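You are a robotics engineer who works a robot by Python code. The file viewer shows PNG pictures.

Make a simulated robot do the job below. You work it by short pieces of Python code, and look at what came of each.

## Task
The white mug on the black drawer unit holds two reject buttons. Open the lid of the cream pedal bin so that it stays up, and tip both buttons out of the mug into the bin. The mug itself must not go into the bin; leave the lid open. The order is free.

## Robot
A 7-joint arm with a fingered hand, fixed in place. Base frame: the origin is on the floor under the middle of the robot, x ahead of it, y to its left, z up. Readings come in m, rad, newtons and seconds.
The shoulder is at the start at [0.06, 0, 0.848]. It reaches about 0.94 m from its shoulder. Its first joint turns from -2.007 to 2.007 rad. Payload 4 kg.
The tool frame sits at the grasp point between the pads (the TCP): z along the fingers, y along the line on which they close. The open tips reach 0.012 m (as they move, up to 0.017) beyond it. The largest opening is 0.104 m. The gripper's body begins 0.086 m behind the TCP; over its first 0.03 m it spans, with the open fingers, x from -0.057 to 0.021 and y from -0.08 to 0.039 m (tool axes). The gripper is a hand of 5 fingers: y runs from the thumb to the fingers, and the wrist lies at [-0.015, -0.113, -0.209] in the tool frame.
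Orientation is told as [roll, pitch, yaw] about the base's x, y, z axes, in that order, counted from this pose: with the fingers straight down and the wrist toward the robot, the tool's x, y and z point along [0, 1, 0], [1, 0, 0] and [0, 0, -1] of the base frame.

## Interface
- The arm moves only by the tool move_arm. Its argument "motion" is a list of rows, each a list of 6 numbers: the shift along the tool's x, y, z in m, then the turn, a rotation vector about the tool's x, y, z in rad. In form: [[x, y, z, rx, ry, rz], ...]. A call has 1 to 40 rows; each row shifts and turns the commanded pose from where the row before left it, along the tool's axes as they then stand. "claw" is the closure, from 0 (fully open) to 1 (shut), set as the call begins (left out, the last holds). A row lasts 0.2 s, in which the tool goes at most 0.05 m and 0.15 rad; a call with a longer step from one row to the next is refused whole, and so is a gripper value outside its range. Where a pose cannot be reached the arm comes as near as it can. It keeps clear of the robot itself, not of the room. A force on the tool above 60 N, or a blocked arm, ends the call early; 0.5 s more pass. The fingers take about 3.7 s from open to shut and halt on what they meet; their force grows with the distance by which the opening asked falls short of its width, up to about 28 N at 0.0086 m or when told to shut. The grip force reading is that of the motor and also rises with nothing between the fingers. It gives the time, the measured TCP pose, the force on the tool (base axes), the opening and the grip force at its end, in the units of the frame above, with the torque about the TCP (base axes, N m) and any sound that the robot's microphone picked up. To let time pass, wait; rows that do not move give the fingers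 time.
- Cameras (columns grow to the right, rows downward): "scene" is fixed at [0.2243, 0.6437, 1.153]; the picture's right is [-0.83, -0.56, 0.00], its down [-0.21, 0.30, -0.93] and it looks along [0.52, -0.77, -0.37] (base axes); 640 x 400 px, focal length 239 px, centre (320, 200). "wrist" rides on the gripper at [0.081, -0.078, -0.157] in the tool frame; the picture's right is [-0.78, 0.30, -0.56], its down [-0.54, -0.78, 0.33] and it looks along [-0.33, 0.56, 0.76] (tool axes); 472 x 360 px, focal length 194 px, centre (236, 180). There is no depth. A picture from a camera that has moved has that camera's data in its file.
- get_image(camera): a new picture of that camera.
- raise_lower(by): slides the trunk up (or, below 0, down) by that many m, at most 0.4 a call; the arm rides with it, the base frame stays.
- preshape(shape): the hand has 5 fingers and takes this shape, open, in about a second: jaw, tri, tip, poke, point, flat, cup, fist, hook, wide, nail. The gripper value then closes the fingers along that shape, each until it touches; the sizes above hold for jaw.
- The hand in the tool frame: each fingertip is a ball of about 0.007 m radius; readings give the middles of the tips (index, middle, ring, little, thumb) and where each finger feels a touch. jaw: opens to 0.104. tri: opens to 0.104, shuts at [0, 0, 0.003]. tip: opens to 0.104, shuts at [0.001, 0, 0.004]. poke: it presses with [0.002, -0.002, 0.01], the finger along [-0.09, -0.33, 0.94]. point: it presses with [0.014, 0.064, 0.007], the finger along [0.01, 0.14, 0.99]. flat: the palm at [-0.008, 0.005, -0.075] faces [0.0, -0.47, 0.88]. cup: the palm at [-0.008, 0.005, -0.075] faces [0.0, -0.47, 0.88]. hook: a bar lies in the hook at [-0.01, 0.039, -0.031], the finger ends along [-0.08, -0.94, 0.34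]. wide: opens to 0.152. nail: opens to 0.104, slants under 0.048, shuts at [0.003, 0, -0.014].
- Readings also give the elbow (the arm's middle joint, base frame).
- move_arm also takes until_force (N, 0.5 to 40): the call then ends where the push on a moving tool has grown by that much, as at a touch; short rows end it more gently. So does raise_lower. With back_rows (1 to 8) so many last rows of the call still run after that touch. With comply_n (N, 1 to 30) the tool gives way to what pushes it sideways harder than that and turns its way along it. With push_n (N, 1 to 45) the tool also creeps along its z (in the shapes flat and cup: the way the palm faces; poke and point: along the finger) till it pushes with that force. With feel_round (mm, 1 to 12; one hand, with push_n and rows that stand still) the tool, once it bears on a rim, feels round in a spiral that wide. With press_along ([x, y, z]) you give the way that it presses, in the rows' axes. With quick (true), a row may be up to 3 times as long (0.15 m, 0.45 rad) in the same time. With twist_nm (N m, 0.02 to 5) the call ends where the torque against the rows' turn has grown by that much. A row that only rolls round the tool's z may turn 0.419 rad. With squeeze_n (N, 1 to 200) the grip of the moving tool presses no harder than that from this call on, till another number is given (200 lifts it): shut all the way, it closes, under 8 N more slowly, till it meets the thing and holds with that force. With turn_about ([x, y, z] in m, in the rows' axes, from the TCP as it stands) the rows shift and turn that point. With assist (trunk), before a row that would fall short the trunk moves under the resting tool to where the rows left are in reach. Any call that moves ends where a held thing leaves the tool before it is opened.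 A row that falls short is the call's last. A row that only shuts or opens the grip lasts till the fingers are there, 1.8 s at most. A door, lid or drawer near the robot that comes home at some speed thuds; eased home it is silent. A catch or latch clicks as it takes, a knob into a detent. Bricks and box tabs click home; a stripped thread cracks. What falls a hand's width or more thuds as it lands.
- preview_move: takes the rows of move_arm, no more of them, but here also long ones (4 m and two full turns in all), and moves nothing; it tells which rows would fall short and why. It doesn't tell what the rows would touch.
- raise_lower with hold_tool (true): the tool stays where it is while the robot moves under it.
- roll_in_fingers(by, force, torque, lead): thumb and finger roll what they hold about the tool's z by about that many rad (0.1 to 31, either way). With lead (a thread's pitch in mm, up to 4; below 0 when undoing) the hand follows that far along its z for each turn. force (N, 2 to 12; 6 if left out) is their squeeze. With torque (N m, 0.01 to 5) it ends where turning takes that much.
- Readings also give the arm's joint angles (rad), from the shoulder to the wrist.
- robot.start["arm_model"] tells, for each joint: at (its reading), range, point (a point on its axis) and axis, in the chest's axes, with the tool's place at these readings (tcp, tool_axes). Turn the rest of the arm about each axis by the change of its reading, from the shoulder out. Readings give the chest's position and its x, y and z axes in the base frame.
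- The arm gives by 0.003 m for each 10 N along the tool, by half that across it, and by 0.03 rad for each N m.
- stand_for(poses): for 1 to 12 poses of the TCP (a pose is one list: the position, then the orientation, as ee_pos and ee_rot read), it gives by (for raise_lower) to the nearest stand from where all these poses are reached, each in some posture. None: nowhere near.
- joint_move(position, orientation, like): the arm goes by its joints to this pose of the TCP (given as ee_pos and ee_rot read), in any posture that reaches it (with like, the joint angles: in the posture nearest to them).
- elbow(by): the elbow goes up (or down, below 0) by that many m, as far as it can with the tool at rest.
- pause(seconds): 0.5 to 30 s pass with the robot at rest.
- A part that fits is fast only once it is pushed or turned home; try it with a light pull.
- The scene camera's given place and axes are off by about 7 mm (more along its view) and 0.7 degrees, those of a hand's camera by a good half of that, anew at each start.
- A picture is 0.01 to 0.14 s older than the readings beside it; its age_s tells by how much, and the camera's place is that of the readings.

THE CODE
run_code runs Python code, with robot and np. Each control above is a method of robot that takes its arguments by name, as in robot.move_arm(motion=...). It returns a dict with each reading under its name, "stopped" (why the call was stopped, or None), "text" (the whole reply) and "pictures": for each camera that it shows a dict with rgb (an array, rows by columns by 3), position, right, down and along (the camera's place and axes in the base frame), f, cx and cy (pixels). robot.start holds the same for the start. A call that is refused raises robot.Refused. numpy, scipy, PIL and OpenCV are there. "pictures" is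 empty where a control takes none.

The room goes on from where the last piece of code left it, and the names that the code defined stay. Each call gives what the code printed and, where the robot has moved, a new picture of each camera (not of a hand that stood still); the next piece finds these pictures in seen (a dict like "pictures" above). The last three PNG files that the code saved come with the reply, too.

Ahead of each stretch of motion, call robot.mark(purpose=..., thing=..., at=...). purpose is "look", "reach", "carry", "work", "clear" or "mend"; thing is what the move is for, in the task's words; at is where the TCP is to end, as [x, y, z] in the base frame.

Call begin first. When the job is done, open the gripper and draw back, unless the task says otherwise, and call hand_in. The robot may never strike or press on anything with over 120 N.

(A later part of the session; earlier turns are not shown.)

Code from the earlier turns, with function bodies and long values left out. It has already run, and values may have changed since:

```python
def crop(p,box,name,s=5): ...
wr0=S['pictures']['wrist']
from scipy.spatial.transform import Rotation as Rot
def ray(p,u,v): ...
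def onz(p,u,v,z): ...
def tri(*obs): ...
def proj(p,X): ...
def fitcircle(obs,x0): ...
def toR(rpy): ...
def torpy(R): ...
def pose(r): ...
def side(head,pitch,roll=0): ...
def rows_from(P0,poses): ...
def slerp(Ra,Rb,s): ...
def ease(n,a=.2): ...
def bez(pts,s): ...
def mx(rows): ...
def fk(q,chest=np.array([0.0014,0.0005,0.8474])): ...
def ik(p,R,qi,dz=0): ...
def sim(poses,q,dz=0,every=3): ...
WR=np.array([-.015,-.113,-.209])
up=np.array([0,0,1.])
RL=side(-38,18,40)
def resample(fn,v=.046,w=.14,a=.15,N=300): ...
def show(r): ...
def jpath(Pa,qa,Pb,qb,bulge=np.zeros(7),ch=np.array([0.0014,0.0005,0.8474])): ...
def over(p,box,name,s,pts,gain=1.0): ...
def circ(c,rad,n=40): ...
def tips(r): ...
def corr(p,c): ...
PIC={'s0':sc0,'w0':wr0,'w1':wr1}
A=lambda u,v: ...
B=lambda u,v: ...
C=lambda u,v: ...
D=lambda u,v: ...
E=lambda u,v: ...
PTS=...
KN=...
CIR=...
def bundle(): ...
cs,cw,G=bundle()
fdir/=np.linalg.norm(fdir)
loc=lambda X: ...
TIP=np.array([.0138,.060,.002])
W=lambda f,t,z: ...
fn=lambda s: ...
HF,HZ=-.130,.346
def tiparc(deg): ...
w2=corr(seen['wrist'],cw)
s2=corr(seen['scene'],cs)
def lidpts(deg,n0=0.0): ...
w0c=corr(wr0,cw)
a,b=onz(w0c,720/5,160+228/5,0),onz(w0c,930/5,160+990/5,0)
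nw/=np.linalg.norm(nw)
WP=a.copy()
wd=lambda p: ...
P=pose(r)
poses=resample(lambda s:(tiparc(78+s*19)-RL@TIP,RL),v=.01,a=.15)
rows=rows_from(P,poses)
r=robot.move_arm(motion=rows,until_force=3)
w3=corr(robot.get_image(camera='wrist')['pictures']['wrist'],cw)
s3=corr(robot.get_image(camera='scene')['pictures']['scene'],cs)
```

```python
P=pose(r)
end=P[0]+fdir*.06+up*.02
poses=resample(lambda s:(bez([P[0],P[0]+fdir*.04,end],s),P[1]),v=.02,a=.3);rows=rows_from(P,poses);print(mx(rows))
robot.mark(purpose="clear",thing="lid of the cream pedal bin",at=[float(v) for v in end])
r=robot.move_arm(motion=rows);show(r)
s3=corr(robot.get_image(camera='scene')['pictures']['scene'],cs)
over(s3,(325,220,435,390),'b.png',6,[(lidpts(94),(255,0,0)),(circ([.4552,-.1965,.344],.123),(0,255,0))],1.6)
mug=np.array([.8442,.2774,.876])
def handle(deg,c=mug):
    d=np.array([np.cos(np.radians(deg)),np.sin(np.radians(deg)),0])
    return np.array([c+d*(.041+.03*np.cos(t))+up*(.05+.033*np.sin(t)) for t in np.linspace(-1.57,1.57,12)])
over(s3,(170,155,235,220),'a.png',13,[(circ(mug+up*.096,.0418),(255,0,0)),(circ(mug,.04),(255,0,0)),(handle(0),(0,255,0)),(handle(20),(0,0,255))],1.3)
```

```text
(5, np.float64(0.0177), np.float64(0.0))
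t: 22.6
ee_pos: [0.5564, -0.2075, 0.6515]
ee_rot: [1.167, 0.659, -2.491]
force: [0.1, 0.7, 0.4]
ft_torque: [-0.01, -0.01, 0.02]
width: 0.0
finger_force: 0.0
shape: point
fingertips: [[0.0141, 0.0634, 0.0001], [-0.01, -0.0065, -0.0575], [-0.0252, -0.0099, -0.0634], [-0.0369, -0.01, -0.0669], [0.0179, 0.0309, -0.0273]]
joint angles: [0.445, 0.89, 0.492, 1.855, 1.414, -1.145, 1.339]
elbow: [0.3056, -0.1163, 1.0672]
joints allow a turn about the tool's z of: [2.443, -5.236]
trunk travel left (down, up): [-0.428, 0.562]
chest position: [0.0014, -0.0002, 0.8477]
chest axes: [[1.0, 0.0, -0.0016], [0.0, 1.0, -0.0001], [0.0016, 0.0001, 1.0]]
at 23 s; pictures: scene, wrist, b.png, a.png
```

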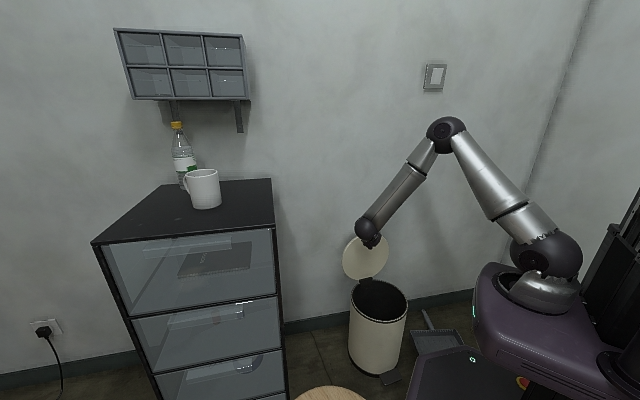

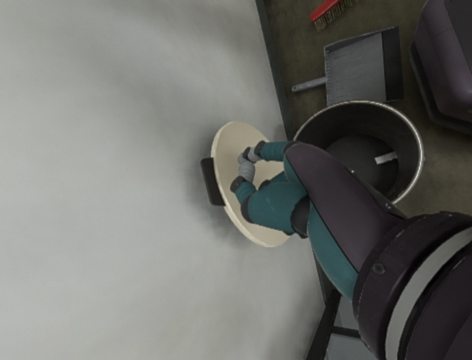

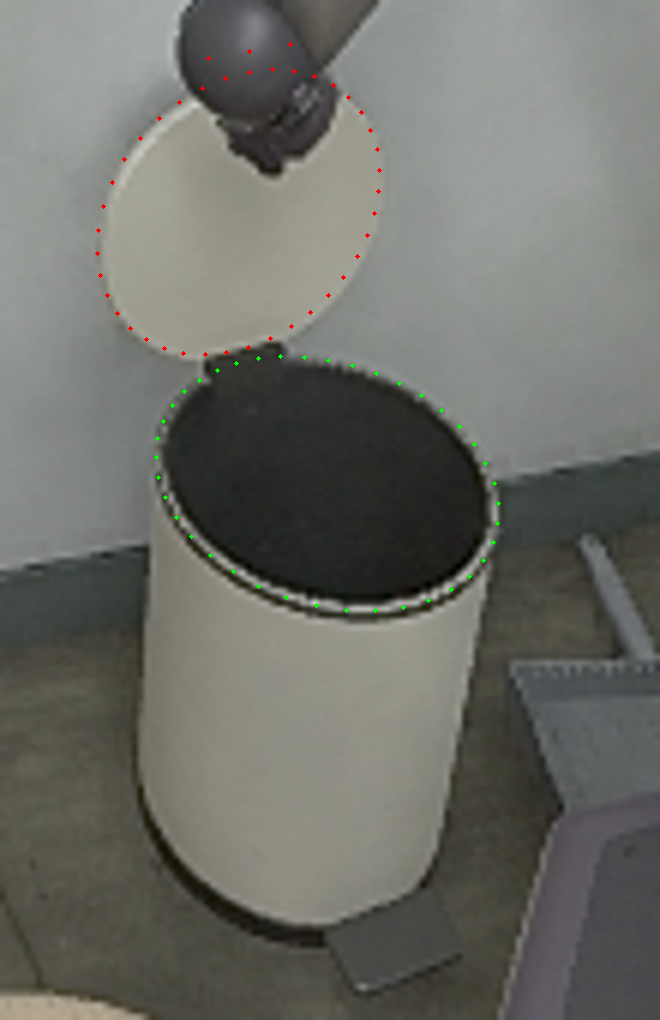

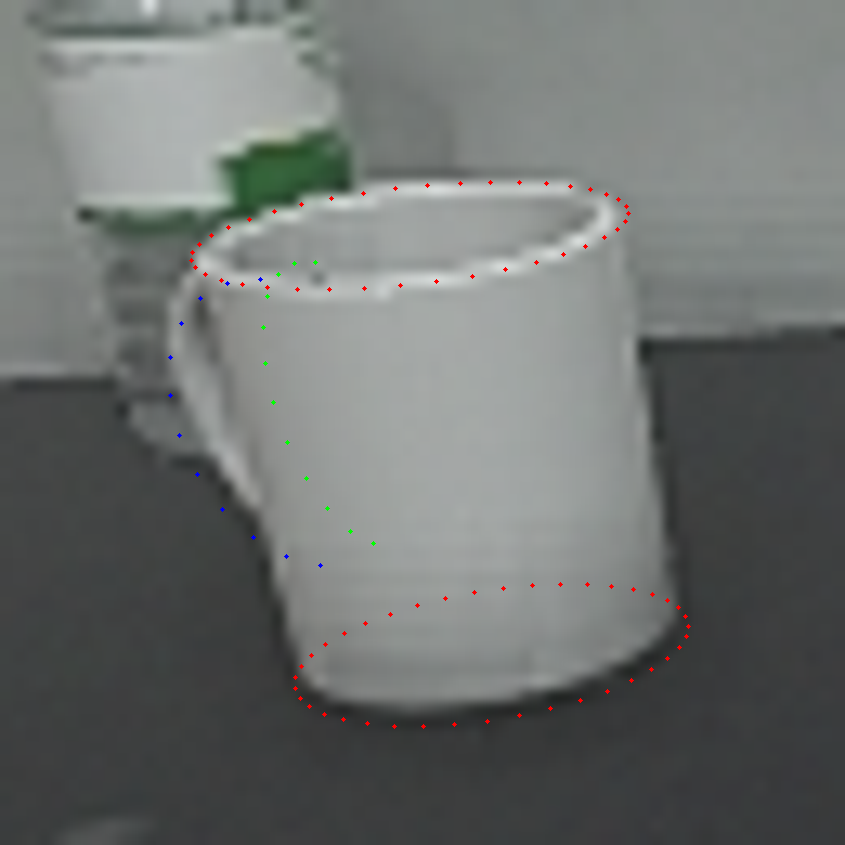

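```python
RG=side(30,12);hd=np.array([np.cos(np.radians(30)),np.sin(np.radians(30)),0])
pg=np.array([mug[0],mug[1],.946])+hd*.004
preg=pg-hd*.10+up*.03
sd=lambda p:-((p[:2]-np.array([.606,.256]))@np.array([.705,.709]))
P=pose(r);qn=np.array(r['joint angles'])
def reachfn(P):
    w0=P[0]+P[1]@WR;w1=preg+RG@WR
    def fn(s):
        R=slerp(P[1],RG,s);w=bez([w0,w0+[-.05,.03,.10],w1+[-.09,-.10,0.0],w1],s);return w-R@WR,R
    return fn
poses=resample(reachfn(P));rows=rows_from(P,poses);print(mx(rows))
HB=np.array([[x,y,z] for x in(-.058,.024) for y in(-.068,.074) for z in(-.05,.011)])
def clear(poses,every=1):
    for i,(p,R) in enumerate(poses):
        if i%every: continue
        H=p+HB@R.T;print(i,'wall %.3f unit %.3f lowz %.3f f %.3f'%(wd(H).min(),min(sd(h) for h in H),H[:,2].min(),min(loc(h)[0] for h in H)))
clear(poses,2)
q=sim(poses+[(pg,RG)],qn)
print(robot.preview_move(motion=rows_from(P,poses+[(pg,RG)]))['text'])
FL=np.array([0,.602,.798]);FL/=np.linalg.norm(FL)
RB=side(-25,18)
pour=[(np.array([.43,-.21,.46]),RB@Rot.from_rotvec(-FL*np.radians(a)).as_matrix()) for a in range(0,160,15)]
way=[(preg,RG)]+[(bez([preg,[.55,0,.95],[.5,-.15,.7],pour[0][0]],s),slerp(RG,RB,s)) for s in np.linspace(.1,1,10)]
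sim(way+pour,q)
print(robot.preview_move(motion=rows_from(P,poses[::3]+[(pg,RG)]+way+pour))['text'])
```

```text
(16, np.float64(0.045), np.float64(0.13))
0 wall 0.071 unit 0.271 lowz 0.569 f -0.115
2 wall 0.073 unit 0.241 lowz 0.635 f -0.104
4 wall 0.073 unit 0.194 lowz 0.708 f -0.111
6 wall 0.083 unit 0.140 lowz 0.772 f -0.109
8 wall 0.101 unit 0.082 lowz 0.827 f -0.101
10 wall 0.124 unit 0.018 lowz 0.871 f -0.088
12 wall 0.153 unit -0.055 lowz 0.902 f -0.071
14 wall 0.179 unit -0.116 lowz 0.916 f -0.055
0 [ 0.558 -0.205  0.66 ] q [ 0.44  0.87  0.49  1.87  1.4  -1.14  1.33] e 0.000 elb [ 0.3  -0.11  1.07] wr [ 0.47 -0.02  0.78]
3 [ 0.59  -0.155  0.761] q [ 0.39  0.65  0.52  1.96  1.3  -1.12  1.15] e 0.000 elb [ 0.26 -0.08  1.13] wr [0.45 0.01 0.85]
6 [ 0.632 -0.069  0.855] q [ 0.31  0.49  0.58  1.94  1.26 -1.08  0.9 ] e 0.000 elb [ 0.22 -0.05  1.16] wr [0.45 0.07 0.92]
9 [0.679 0.037 0.925] q [ 0.21  0.46  0.64  1.8   1.21 -1.02  0.63] e 0.000 elb [ 0.21 -0.03  1.16] wr [0.46 0.12 0.97]
12 [0.728 0.154 0.967] q [ 0.07  0.56  0.66  1.57  1.13 -0.93  0.36] e 0.000 elb [ 0.24 -0.01  1.14] wr [0.49 0.19 1.  ]
15 [0.761 0.229 0.976] q [-0.03  0.67  0.66  1.39  1.07 -0.84  0.19] e 0.000 elb [0.28 0.01 1.12] wr [0.52 0.22 1.  ]
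16 [0.848 0.279 0.946] q [-0.19  0.98  0.63  0.92  1.1  -0.81 -0.01] e 0.001 elb [0.35 0.06 1.04] wr [0.61 0.27 0.97]
every row is in reach
fingertips at the last pose, as now bent (base frame): [[0.881, 0.226, 0.961], [0.793, 0.256, 0.949], [0.784, 0.254, 0.936], [0.778, 0.251, 0.925], [0.842, 0.241, 0.971]]
0 [0.761 0.229 0.976] q [-0.03  0.67  0.65  1.39  1.08 -0.84  0.19] e 0.001 elb [0.28 0.01 1.12] wr [0.52 0.22 1.  ]
3 [0.61  0.045 0.898] q [ 0.21  0.32  0.6   2.1   1.02 -1.01  0.66] e 0.001 elb [ 0.17 -0.02  1.18] wr [0.38 0.11 0.93]
6 [ 0.516 -0.095  0.738] q [ 0.27  0.69  0.4   2.36  0.79 -1.43  1.14] e 0.001 elb [ 0.28 -0.06  1.12] wr [0.32 0.03 0.78]
9 [ 0.451 -0.189  0.532] q [ 0.28  1.4   0.16  2.07  0.78 -1.67  1.5 ] e 0.000 elb [ 0.39 -0.09  0.91] wr [ 0.3  -0.01  0.58]
12 [ 0.43 -0.21  0.46] q [ 0.2   1.57  0.07  1.92  0.89 -1.58  1.34] e 0.000 elb [ 0.4  -0.07  0.85] wr [ 0.29 -0.02  0.52]
15 [ 0.43 -0.21  0.46] q [ 0.01  1.48 -0.07  1.96  1.02 -1.4   0.63] e 0.000 elb [ 0.41 -0.    0.88] wr [ 0.31 -0.02  0.55]
18 [ 0.43 -0.21  0.46] q [-0.16  1.45 -0.17  1.92  1.14 -1.25 -0.17] e 0.000 elb [0.4  0.05 0.89] wr [ 0.33 -0.01  0.56]
21 [ 0.43 -0.21  0.46] q [-0.27  1.49 -0.24  1.84  1.26 -1.14 -0.99] e 0.000 elb [0.4  0.09 0.88] wr [0.36 0.   0.54]
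every row is in reach
fingertips at the last pose, as now bent (base frame): [[0.494, -0.222, 0.455], [0.433, -0.162, 0.492], [0.428, -0.161, 0.507], [0.427, -0.162, 0.52], [0.469, -0.188, 0.458]]
at 23 s; pictures: scene, wrist
```

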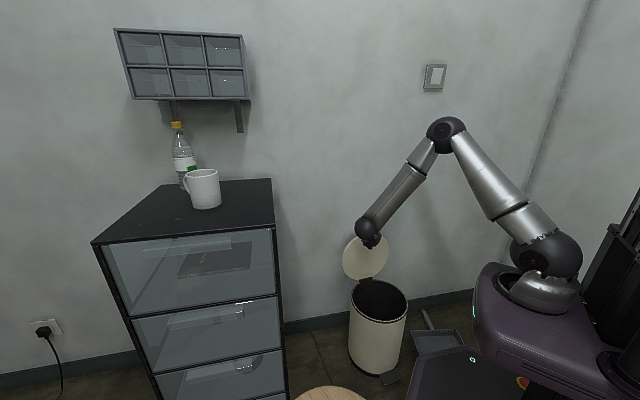

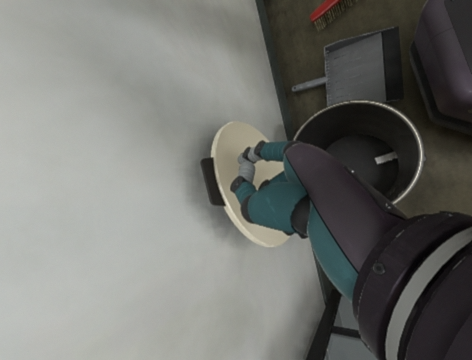

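```python
robot.mark(purpose="reach",thing="white mug",at=[float(v) for v in preg])
r=robot.preshape(shape="jaw")
P=pose(r)
def reachfn(P):
    w0=P[0]+P[1]@WR;w1=preg+RG@WR
    def fn(s):
        R=slerp(P[1],RG,s);w=bez([w0,w0+[-.06,.03,.16],w1+[-.10,-.08,0.06],w1],s);return w-R@WR,R
    return fn
poses=resample(reachfn(P),a=.2);rows=rows_from(P,poses);print(mx(rows));clear(poses,2)
ok=all((sd(h)>.04 or h[2]>.905) for p,R in poses for h in p+HB@R.T)
t=robot.preview_move(motion=rows)['text'];print(ok,t)
if ok and 'every row is in reach' in t:
    r=robot.move_arm(motion=rows,claw=0);show(r)
    wr4=robot.get_image(camera='wrist')['pictures']['wrist'];sc4=robot.get_image(camera='scene')['pictures']['scene']
    over(corr(wr4,cw),(160,140,310,290),'a.png',6,[(circ(mug+up*.096,.0418),(255,0,0)),(circ(mug,.04),(255,0,0)),(tips(r),(255,255,0))],1.3)
    over(corr(sc4,cs),(170,135,290,225),'b.png',9,[(circ(mug+up*.096,.0418),(255,0,0)),(tips(r),(255,255,0))],1.3)
```

```text
(18, np.float64(0.0446), np.float64(0.107))
0 wall 0.071 unit 0.272 lowz 0.567 f -0.115
2 wall 0.079 unit 0.260 lowz 0.615 f -0.107
4 wall 0.077 unit 0.226 lowz 0.695 f -0.102
6 wall 0.084 unit 0.181 lowz 0.768 f -0.102
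8 wall 0.097 unit 0.128 lowz 0.830 f -0.097
10 wall 0.117 unit 0.068 lowz 0.879 f -0.088
12 wall 0.140 unit -0.002 lowz 0.911 f -0.075
14 wall 0.166 unit -0.077 lowz 0.923 f -0.061
16 wall 0.180 unit -0.118 lowz 0.918 f -0.053
True every row is in reach
fingertips at the last pose, as now bent (base frame): [[0.793, 0.179, 0.983], [0.791, 0.179, 0.966], [0.785, 0.175, 0.951], [0.766, 0.167, 0.939], [0.732, 0.281, 0.977]]
t: 28.8
ee_pos: [0.7625, 0.2295, 0.9774]
ee_rot: [1.36, -0.001, -1.046]
force: [0.2, -0.2, 0.2]
ft_torque: [-0.02, 0.02, 0.02]
width: 0.0961
finger_force: 0.0
shape: jaw
fingertips: [[0.0057, 0.0587, 0.0011], [-0.0112, 0.0591, 0.0035], [-0.0268, 0.0602, 0.0003], [-0.0429, 0.0562, -0.0188], [0.0009, -0.0593, 0.0022]]
joint angles: [0.003, 0.679, 0.712, 1.384, 1.063, -0.859, 0.162]
elbow: [0.2812, -0.0023, 1.1207]
joints allow a turn about the tool's z of: [5.236, -6.283]
trunk travel left (down, up): [-0.428, 0.562]
chest position: [0.0017, 0.0022, 0.8487]
chest axes: [[1.0, 0.0, -0.0018], [0.0, 1.0, -0.0011], [0.0018, 0.0011, 1.0]]
at 30 s; pictures: scene, wrist, a.png, b.png
```

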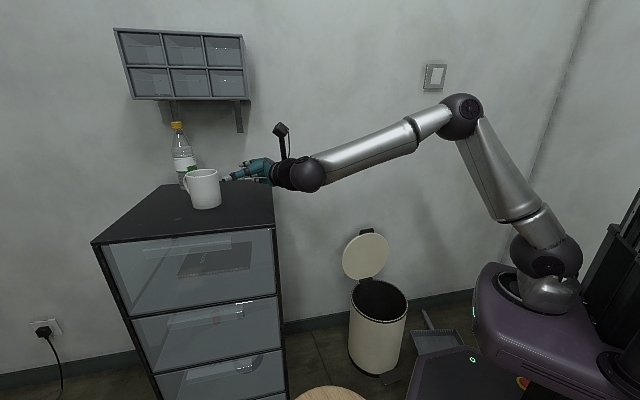

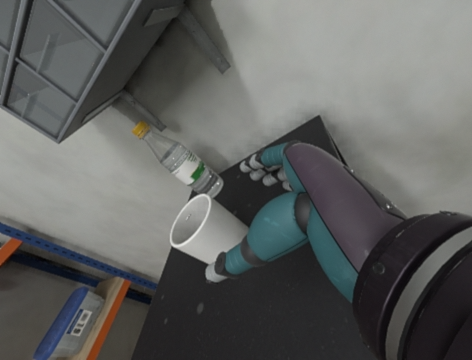

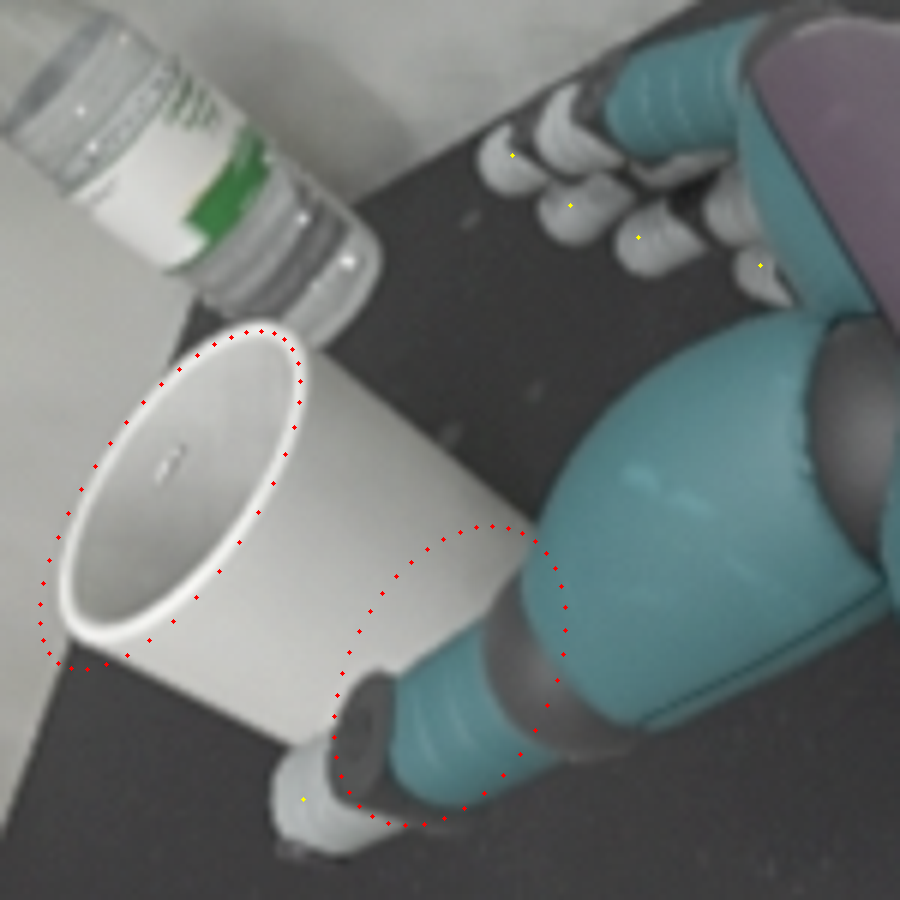

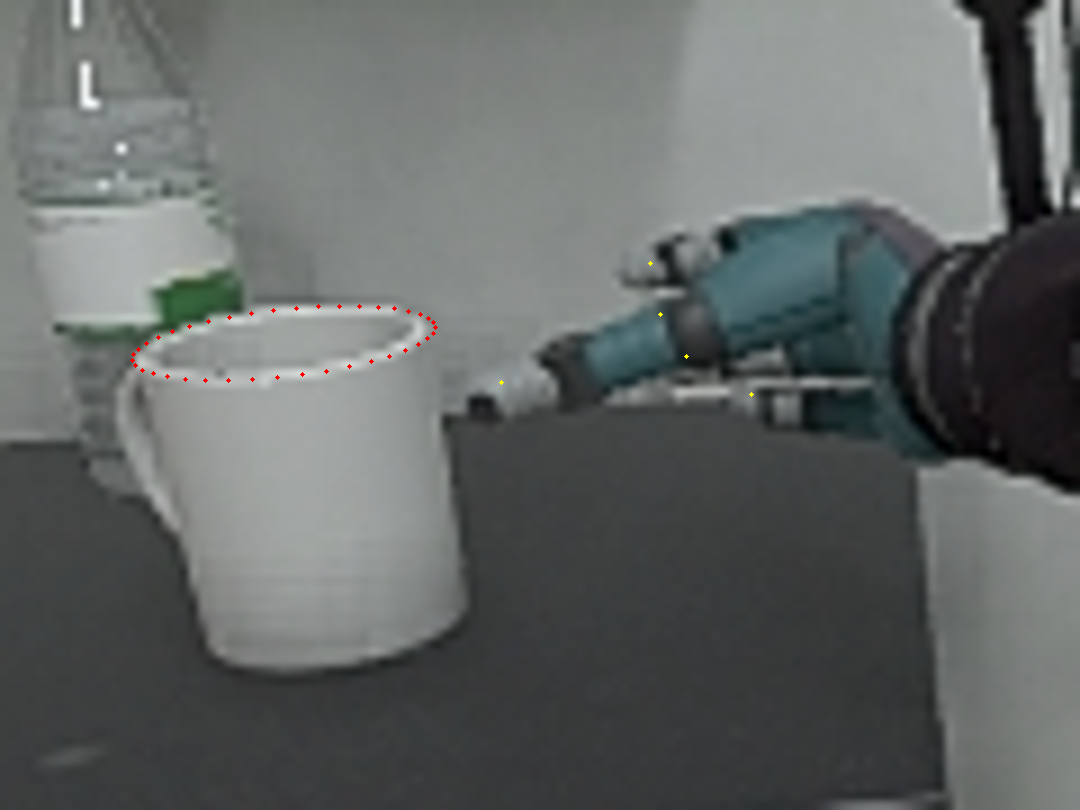

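```python
PIC['w4']=wr4
Fp=lambda u,v:('w4',160+u/6,140+v/6)
PTS['uback'].append(('w4',320,114.7));PTS['spot'].append(('w4',200,308))
PTS['sp2']=[D(557,191),Fp(450,434)];PTS['sp3']=[D(739,232),Fp(470,219)];PTS['sp4']=[D(577,241),Fp(534,391)]
PTS.pop('screw2')
T4=tips(r)
KN+=[(T4[0],Fp(512,161),1),(T4[1],Fp(573,211),1),(T4[2],Fp(647,243),1),(T4[0],('s0',170+640/9,135+267/9),.7),(T4[4],('s0',170+497/9,135+390/9),.8)]
CIR['rim'].append(('w4',np.array([(58,590),(75,515),(120,430),(190,353),(260,320),(297,336),(309,385),(290,455),(240,535),(170,610),(105,644),(68,630)])/6+(160,140)))
cs,cw,G=bundle()
mug=np.array([G['rim'][0],G['rim'][1],.877]);print(mug)
over(corr(wr4,cw),(160,140,310,290),'a.png',6,[(circ(G['rim'][:3],G['rim'][3]),(255,0,0)),(circ(mug,.04),(255,0,0)),(tips(r),(255,255,0))],1.3)
```

```text
rms 0.5408007731511929 2.8313570444706953 [ 0.0003 -0.0025  0.0165 -0.011   0.0216  0.0123] [ 0.0007  0.0025 -0.0026 -0.0057 -0.0063  0.001 ]
hole [ 0.2904 -0.5399  0.056 ]
dp1 [ 0.3241 -0.3797  0.0417]
dp2 [ 0.1261 -0.5138  0.0454]
screw [ 0.2117 -0.0912  0.2521]
power [ 0.0788 -0.1859  0.2542]
tabR [ 0.3225 -0.1336  0.3496]
tabL [ 0.3642 -0.0829  0.3488]
ped1 [ 0.3484 -0.0564  0.0392]
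ped2 [ 0.293  -0.1231  0.0419]
uback [ 0.8769 -0.0188  0.8777]
ufront [0.6073 0.2532 0.876 ]
spot [0.8288 0.3682 0.8783]
crack [ 0.7763 -0.1227  0.0001]
ufoot [0.8667 0.0055 0.012 ]
sp2 [0.9017 0.229  0.8799]
sp3 [0.9779 0.1609 0.8783]
sp4 [0.8812 0.2036 0.8792]
lid [ 0.4551 -0.1967  0.3552  0.1262]
rim [0.8447 0.2728 0.9728 0.0405]
mbase [0.8446 0.2729 0.8818 0.039 ]
[0.8447 0.2728 0.877 ]
at 30 s; pictures: a.png
```

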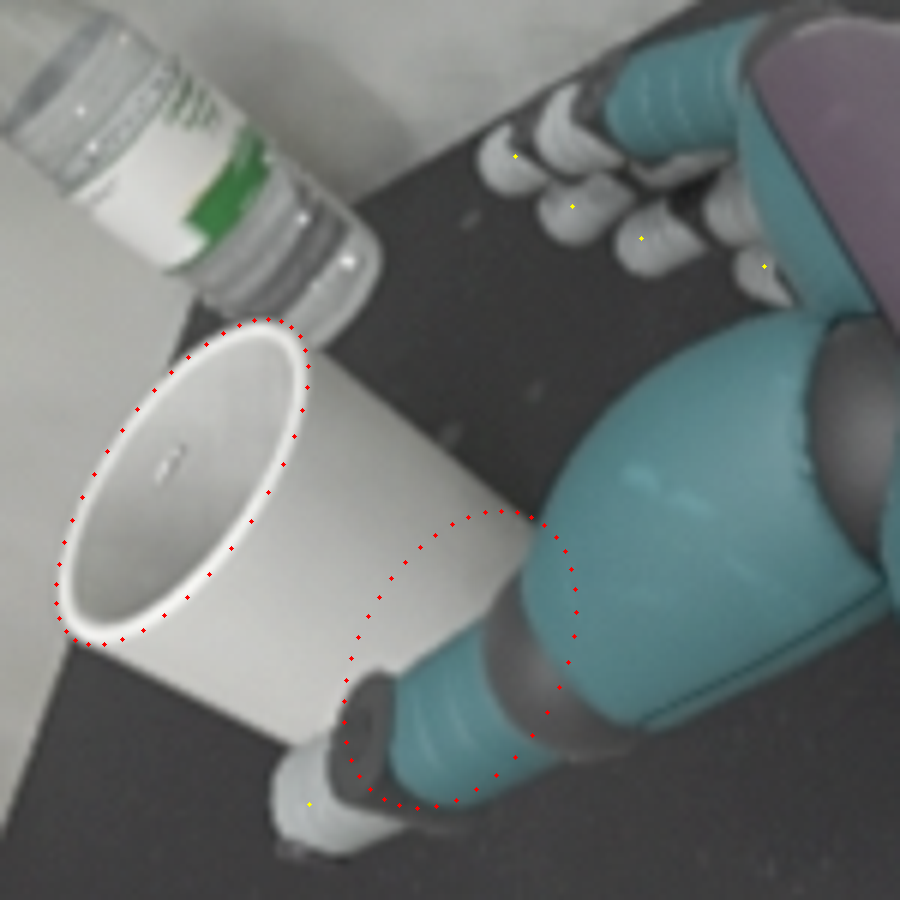

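```python
pg=np.array([mug[0],mug[1],.945])+hd*.005
P=pose(r)
poses=resample(lambda s:(bez([P[0],pg-hd*.05+up*.004,pg],s),slerp(P[1],RG,s)),v=.018,a=.3);rows=rows_from(P,poses);print(mx(rows))
robot.mark(purpose="reach",thing="white mug",at=[float(v) for v in pg])
r=robot.move_arm(motion=rows,claw=0);show(r)
w=corr(robot.get_image(camera='wrist')['pictures']['wrist'],cw)
over(w,(160,140,310,290),'a.png',6,[(circ(G['rim'][:3],G['rim'][3]),(255,0,0)),(tips(r),(255,255,0))],1.3)
```

```text
(9, np.float64(0.0164), np.float64(0.0))
t: 33.3
ee_pos: [0.8466, 0.2756, 0.9447]
ee_rot: [1.36, -0.001, -1.046]
force: [0.9, 0.1, -0.7]
ft_torque: [-0.02, 0.0, 0.01]
width: 0.0961
finger_force: 0.0
shape: jaw
fingertips: [[0.0057, 0.0587, 0.0011], [-0.0112, 0.0591, 0.0035], [-0.0268, 0.0602, 0.0003], [-0.0429, 0.0562, -0.0188], [0.0009, -0.0593, 0.0022]]
joint angles: [-0.164, 0.974, 0.667, 0.946, 1.066, -0.82, -0.012]
elbow: [0.344, 0.048, 1.0426]
joints allow a turn about the tool's z of: [1.571, -3.491]
trunk travel left (down, up): [-0.428, 0.562]
chest position: [0.002, 0.0024, 0.8487]
chest axes: [[1.0, 0.0, -0.0022], [0.0, 1.0, -0.0013], [0.0022, 0.0013, 1.0]]
at 34 s; pictures: scene, wrist, a.png
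```

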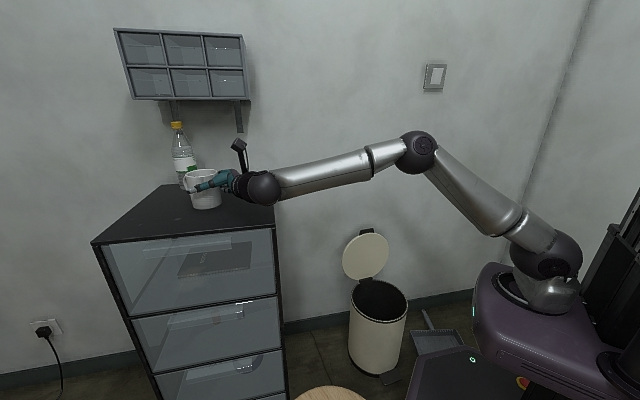

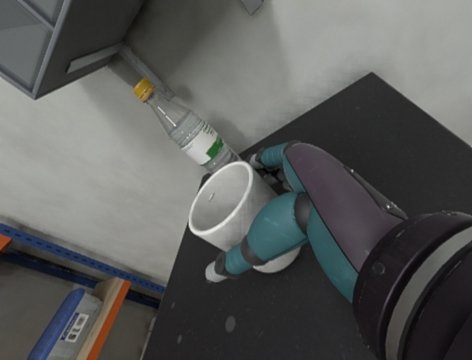

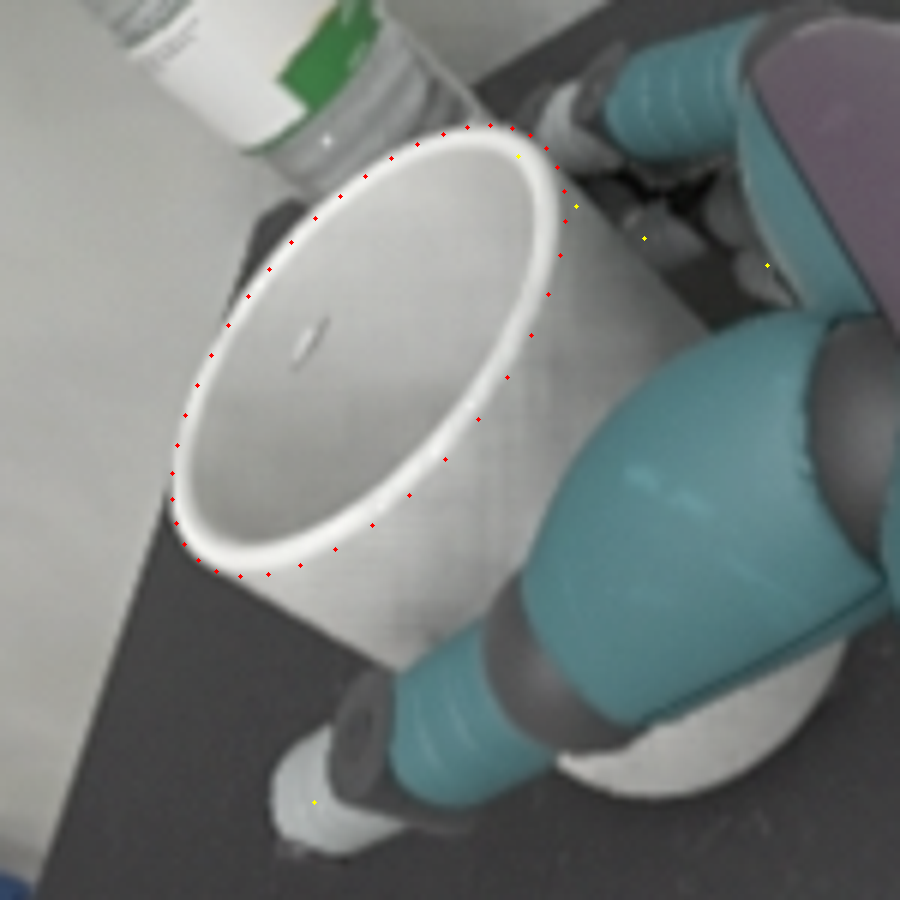

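```python
r=robot.move_arm(motion=[[0,0,0.002,0,0,0],[0]*6,[0]*6],claw=1);show(r)
g=robot.get_image(camera='wrist');print(g['text'])
w=corr(g['pictures']['wrist'],cw)
over(w,(160,140,310,290),'a.png',6,[(circ(G['rim'][:3],G['rim'][3]),(255,0,0)),(tips(r),(255,255,0))],1.3)
```

```text
t: 37.3
ee_pos: [0.8476, 0.2765, 0.944]
ee_rot: [1.359, -0.003, -1.046]
force: [1.3, -0.4, 0.2]
mean force: [0.49, -0.44, -0.06]
ft_torque: [0.0, 0.0, 0.0]
width: 0.0709
finger_force: 0.1
shape: jaw
fingertips: [[0.0058, 0.0426, 0.0034], [-0.0114, 0.0431, 0.0037], [-0.0264, 0.0428, 0.0002], [-0.0416, 0.04, -0.0105], [0.0014, -0.0474, 0.0023]]
touch: [[0.0065, 0.0371, 0.0036], [-0.0113, 0.0373, 0.0038], [-0.0269, 0.0372, -0.0004], [-0.0425, 0.0317, -0.013], [0.0006, -0.0395, 0.0007]]
joint angles: [-0.168, 0.977, 0.665, 0.937, 1.066, -0.819, -0.017]
elbow: [0.3454, 0.0506, 1.0434]
joints allow a turn about the tool's z of: [1.571, -3.316]
trunk travel left (down, up): [-0.428, 0.562]
chest position: [0.0021, 0.0024, 0.8487]
chest axes: [[1.0, -0.0001, -0.0023], [0.0001, 1.0, -0.0013], [0.0023, 0.0013, 1.0]]
taken
at 37 s; pictures: scene, wrist, a.png
```

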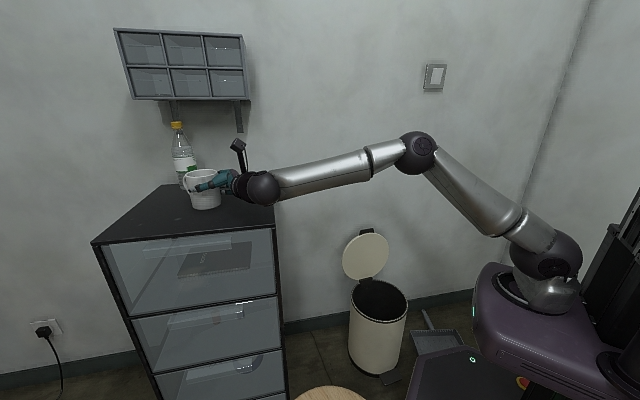

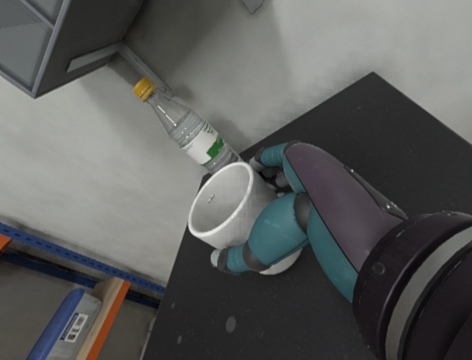

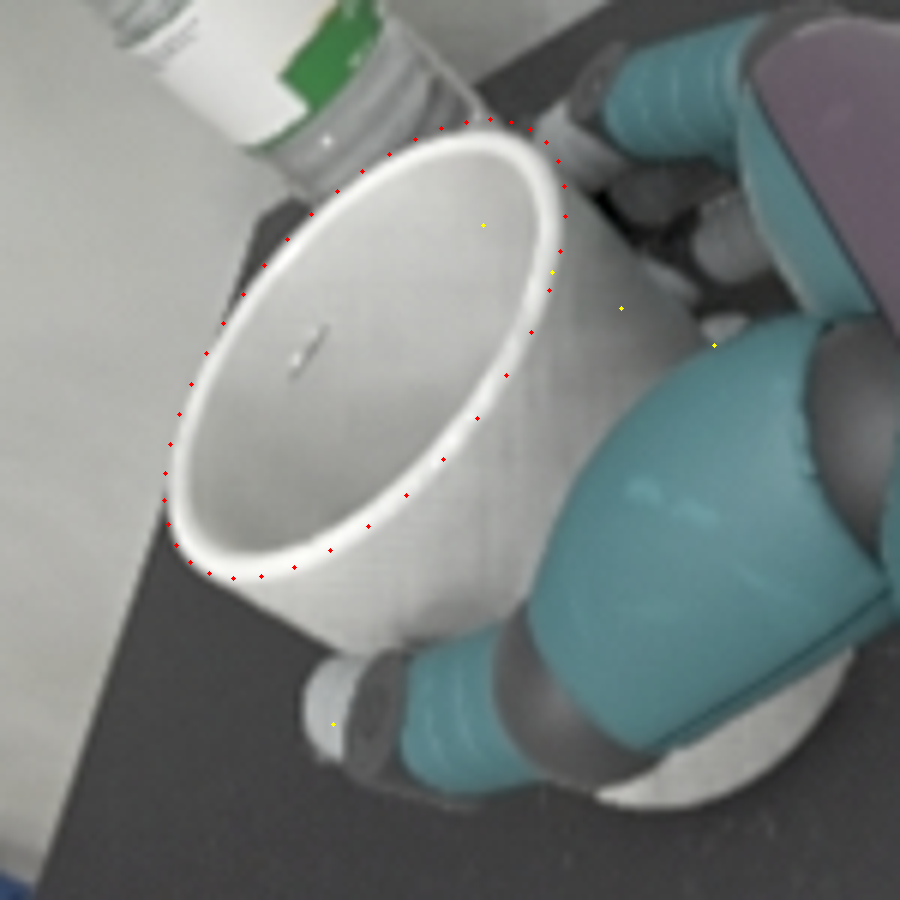

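```python
r=robot.pause(seconds=.5);show(r)
wg=robot.get_image(camera='wrist')['pictures']['wrist']
over(corr(wg,cw),(160,140,310,290),'a.png',6,[(circ(G['rim'][:3],G['rim'][3]),(255,0,0)),(tips(r),(255,255,0))],1.3)
```

```text
t: 37.8
ee_pos: [0.8467, 0.2765, 0.9433]
ee_rot: [1.36, -0.003, -1.046]
force: [0.9, -0.5, 0.2]
mean force: [0.23, -0.92, 0.17]
ft_torque: [-0.07, -0.09, 0.02]
width: 0.0683
finger_force: 28.4
shape: jaw
fingertips: [[0.0063, 0.0416, 0.004], [-0.0105, 0.0419, 0.0034], [-0.0284, 0.0422, 0.0001], [-0.0421, 0.0399, -0.012], [-0.0001, -0.0437, 0.0029]]
touch: [[0.0063, 0.0377, 0.0028], [-0.0111, 0.0365, 0.0029], [-0.0283, 0.0378, -0.0011], [-0.0402, 0.0328, -0.0138], [0.0006, -0.0395, -0.0012]]
joint angles: [-0.168, 0.977, 0.665, 0.937, 1.066, -0.82, -0.016]
elbow: [0.3473, 0.0484, 1.043]
trunk travel left (down, up): [-0.428, 0.562]
chest position: [0.002, 0.0025, 0.8487]
chest axes: [[1.0, 0.0001, -0.0022], [-0.0001, 1.0, -0.0014], [0.0022, 0.0014, 1.0]]
at 38 s; pictures: scene, wrist, a.png
```

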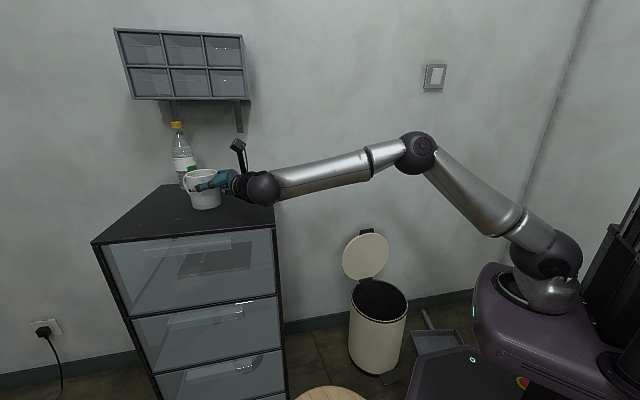

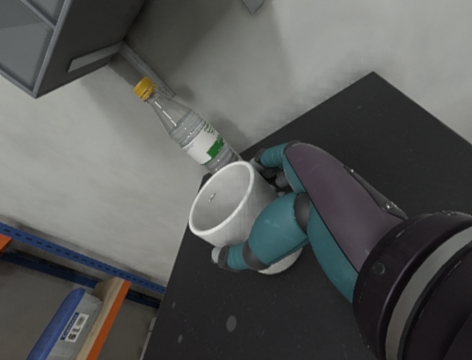

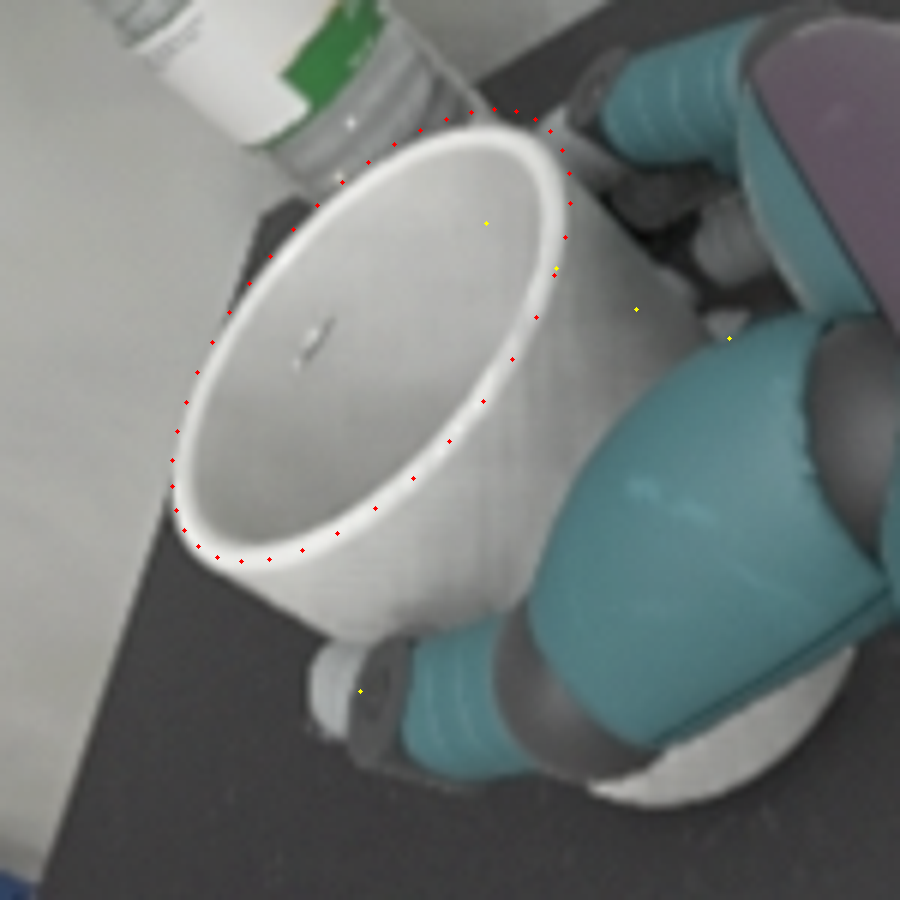

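```python
PG=pose(r);cb=np.array([.4551,-.1967,0])
ax=PG[1].T@up; mr=PG[1].T@(np.array([mug[0],mug[1],.973])-PG[0])
toT=lambda X:(X-PG[0])@PG[1]
RIM=toT(circ([mug[0],mug[1],.973],.04,72));BOT=toT(circ([mug[0],mug[1],.878],.04,24));HND=toT(handle(17,mug))
MUG=np.vstack([RIM[::3],BOT,HND]);CAM=np.array([.081,-.078,-.157])+np.array([[x,y,z] for x in(-.02,.035) for y in(-.035,.025) for z in(-.04,.015)])
RB=side(-28,17)
kdir=RB@FL;udir=np.cross(up,kdir);udir/=np.linalg.norm(udir)
Rp=lambda a:RB@Rot.from_rotvec(-FL*np.radians(a)).as_matrix()
LIP=RIM[np.argmin((RIM@Rp(115).T)[:,2])]
def pourpose(a):
    R=Rp(a);k=np.clip((110-a)/110,0,1);k=k*k*(3-2*k)
    lip=cb+udir*(-.02+.04*k)+up*(.390+.125*k)
    return lip-R@LIP,R
for a in range(0,161,15):
    p,R=pourpose(a);M=p+MUG@R.T;Cm=p+CAM@R.T;H=p+HB@R.T
    print(a,'tilt %.0f mug low %.3f f %.3f hand low %.3f f %.3f cam low %.3f r %.3f'%(np.degrees(np.arccos((R@ax)[2])),M[:,2].min(),min(loc(m)[0] for m in M),H[:,2].min(),min(loc(m)[0] for m in H),Cm[:,2].min(),np.linalg.norm((Cm-cb)[:,:2],axis=1).min()),(p+R@WR).round(2))
PB=pourpose(15)
def carryfn(s):
    p=bez([PG[0],PG[0]+up*.10,[.58,.06,1.06],[.50,-.12,.90],PB[0]+[0.01,.01,.16],PB[0]],s)
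    k=s*s*(3-2*s);return p,slerp(PG[1],RB,k)@Rot.from_rotvec(-FL*np.radians(15)*s**6).as_matrix()
poses=resample(carryfn,v=.044,a=.25);rows=rows_from(PG,poses);print(mx(rows))
ALL=np.vstack([MUG,HB])
for i,(p,R) in enumerate(poses):
    X=p+ALL@R.T;s_=np.array([sd(x) for x in X]);du=np.hypot(np.maximum(s_,0),np.maximum(X[:,2]-.878,0)).min()
    dl=np.hypot(np.array([loc(x)[0] for x in X])+.135,np.maximum(X[:,2]-.625,0)).min()
    if i%2==0:print(i,p.round(3),'unit %.3f lid %.3f wall %.3f'%(du,dl,wd(X).min()),(p+R@WR).round(2))
print(robot.preview_move(motion=rows)['text'])
```

```text
0 tilt 5 mug low 0.420 f -0.048 hand low 0.429 f -0.012 cam low 0.588 r 0.130 [0.31 0.   0.53]
15 tilt 18 mug low 0.418 f -0.044 hand low 0.423 f -0.017 cam low 0.585 r 0.123 [ 0.3  -0.    0.55]
30 tilt 33 mug low 0.412 f -0.040 hand low 0.412 f -0.023 cam low 0.571 r 0.121 [ 0.3  -0.01  0.55]
45 tilt 47 mug low 0.404 f -0.036 hand low 0.402 f -0.030 cam low 0.547 r 0.125 [ 0.3  -0.02  0.55]
60 tilt 62 mug low 0.399 f -0.033 hand low 0.394 f -0.037 cam low 0.519 r 0.128 [ 0.3  -0.02  0.54]
75 tilt 76 mug low 0.397 f -0.031 hand low 0.391 f -0.045 cam low 0.490 r 0.129 [ 0.31 -0.02  0.54]
90 tilt 91 mug low 0.397 f -0.031 hand low 0.382 f -0.052 cam low 0.454 r 0.133 [ 0.32 -0.02  0.53]
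105 tilt 105 mug low 0.391 f -0.032 hand low 0.377 f -0.060 cam low 0.423 r 0.138 [ 0.33 -0.01  0.53]
120 tilt 119 mug low 0.390 f -0.036 hand low 0.383 f -0.067 cam low 0.401 r 0.145 [ 0.35 -0.01  0.53]
135 tilt 132 mug low 0.390 f -0.040 hand low 0.391 f -0.072 cam low 0.383 r 0.152 [0.37 0.   0.52]
150 tilt 145 mug low 0.388 f -0.050 hand low 0.399 f -0.077 cam low 0.368 r 0.157 [0.39 0.01 0.51]
(29, np.float64(0.0433), np.float64(0.061))
0 [0.847 0.276 0.946] unit 0.003 lid 0.267 wall 0.155 [0.61 0.27 0.98]
2 [0.839 0.27  0.968] unit 0.025 lid 0.289 wall 0.155 [0.6  0.27 1.  ]
4 [0.809 0.244 0.993] unit 0.050 lid 0.315 wall 0.158 [0.57 0.25 1.02]
6 [0.758 0.196 1.005] unit 0.061 lid 0.330 wall 0.161 [0.52 0.22 1.04]
8 [0.698 0.134 0.998] unit 0.054 lid 0.326 wall 0.163 [0.47 0.18 1.03]
10 [0.642 0.073 0.974] unit 0.076 lid 0.306 wall 0.162 [0.42 0.15 1.01]
12 [0.591 0.014 0.936] unit 0.139 lid 0.273 wall 0.160 [0.38 0.12 0.97]
14 [ 0.548 -0.041  0.884] unit 0.191 lid 0.228 wall 0.157 [0.35 0.09 0.93]
16 [ 0.511 -0.089  0.822] unit 0.245 lid 0.179 wall 0.147 [0.33 0.06 0.87]
18 [ 0.482 -0.129  0.752] unit 0.292 lid 0.129 wall 0.138 [0.32 0.04 0.8 ]
20 [ 0.459 -0.161  0.675] unit 0.329 lid 0.092 wall 0.131 [0.31 0.02 0.72]
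22 [ 0.442 -0.183  0.597] unit 0.355 lid 0.088 wall 0.128 [0.31 0.01 0.65]
24 [ 0.433 -0.193  0.539] unit 0.368 lid 0.089 wall 0.127 [ 0.3  -0.    0.59]
26 [ 0.43  -0.197  0.503] unit 0.373 lid 0.090 wall 0.127 [ 0.3  -0.    0.56]
28 [ 0.429 -0.198  0.491] unit 0.374 lid 0.091 wall 0.127 [ 0.3  -0.    0.55]
every row is in reach
fingertips at the last pose, as now bent (base frame): [[0.421, -0.236, 0.502], [0.413, -0.236, 0.487], [0.402, -0.234, 0.474], [0.387, -0.225, 0.466], [0.451, -0.159, 0.481]]
at 38 s; pictures: scene, wrist
```

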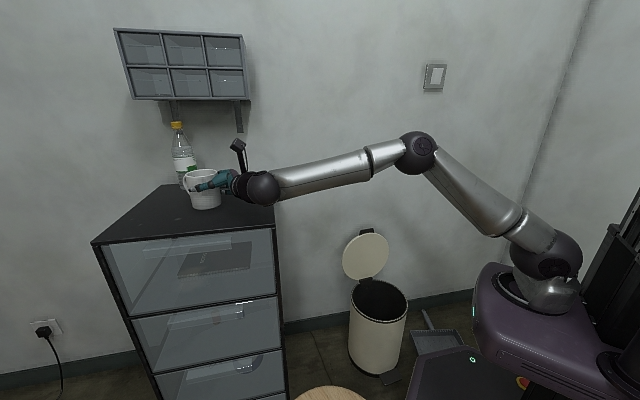

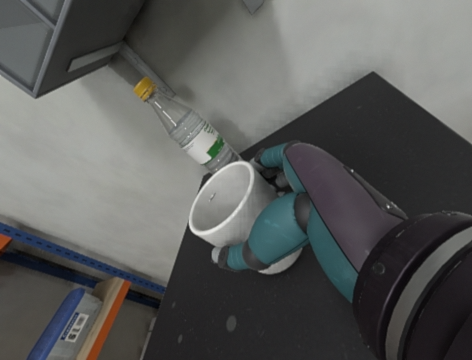

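```python
robot.mark(purpose="carry",thing="white mug",at=[float(v) for v in PB[0]])
r=robot.move_arm(motion=rows);show(r)
w=corr(robot.get_image(camera='wrist')['pictures']['wrist'],cw);s=corr(robot.get_image(camera='scene')['pictures']['scene'],cs)
P=pose(r)
over(w,(160,140,310,290),'a.png',6,[(P[0]+RIM[::2]@P[1].T,(255,0,0))],1.3)
over(s,(325,220,435,390),'b.png',6,[(P[0]+RIM[::2]@P[1].T,(255,0,0)),(circ([.4552,-.1965,.344],.123),(0,255,0))],1.6)
```

```text
t: 44.8
ee_pos: [0.432, -0.1985, 0.4906]
ee_rot: [1.103, -0.19, -1.98]
force: [0.0, -1.0, -2.2]
ft_torque: [0.02, -0.01, 0.01]
width: 0.0667
finger_force: 27.9
shape: jaw
fingertips: [[0.0063, 0.0416, 0.004], [-0.0105, 0.0419, 0.0034], [-0.0284, 0.0422, 0.0001], [-0.0424, 0.0413, -0.0127], [0.0005, -0.043, 0.0028]]
touch: [[0.0059, 0.0384, 0.0025], [-0.0104, 0.0378, 0.0032], [-0.0277, 0.0383, -0.0004], -, [0.001, -0.0395, -0.0001]]
joint angles: [0.26, 1.492, 0.18, 1.974, 0.927, -1.667, 1.276]
elbow: [0.3993, -0.0904, 0.874]
joints allow a turn about the tool's z of: [2.967, -1.92]
trunk travel left (down, up): [-0.428, 0.562]
chest position: [0.001, 0.0002, 0.8484]
chest axes: [[1.0, 0.0, -0.0017], [0.0, 1.0, -0.0001], [0.0017, 0.0001, 1.0]]
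at 45 s; pictures: scene, wrist, a.png, b.png
```

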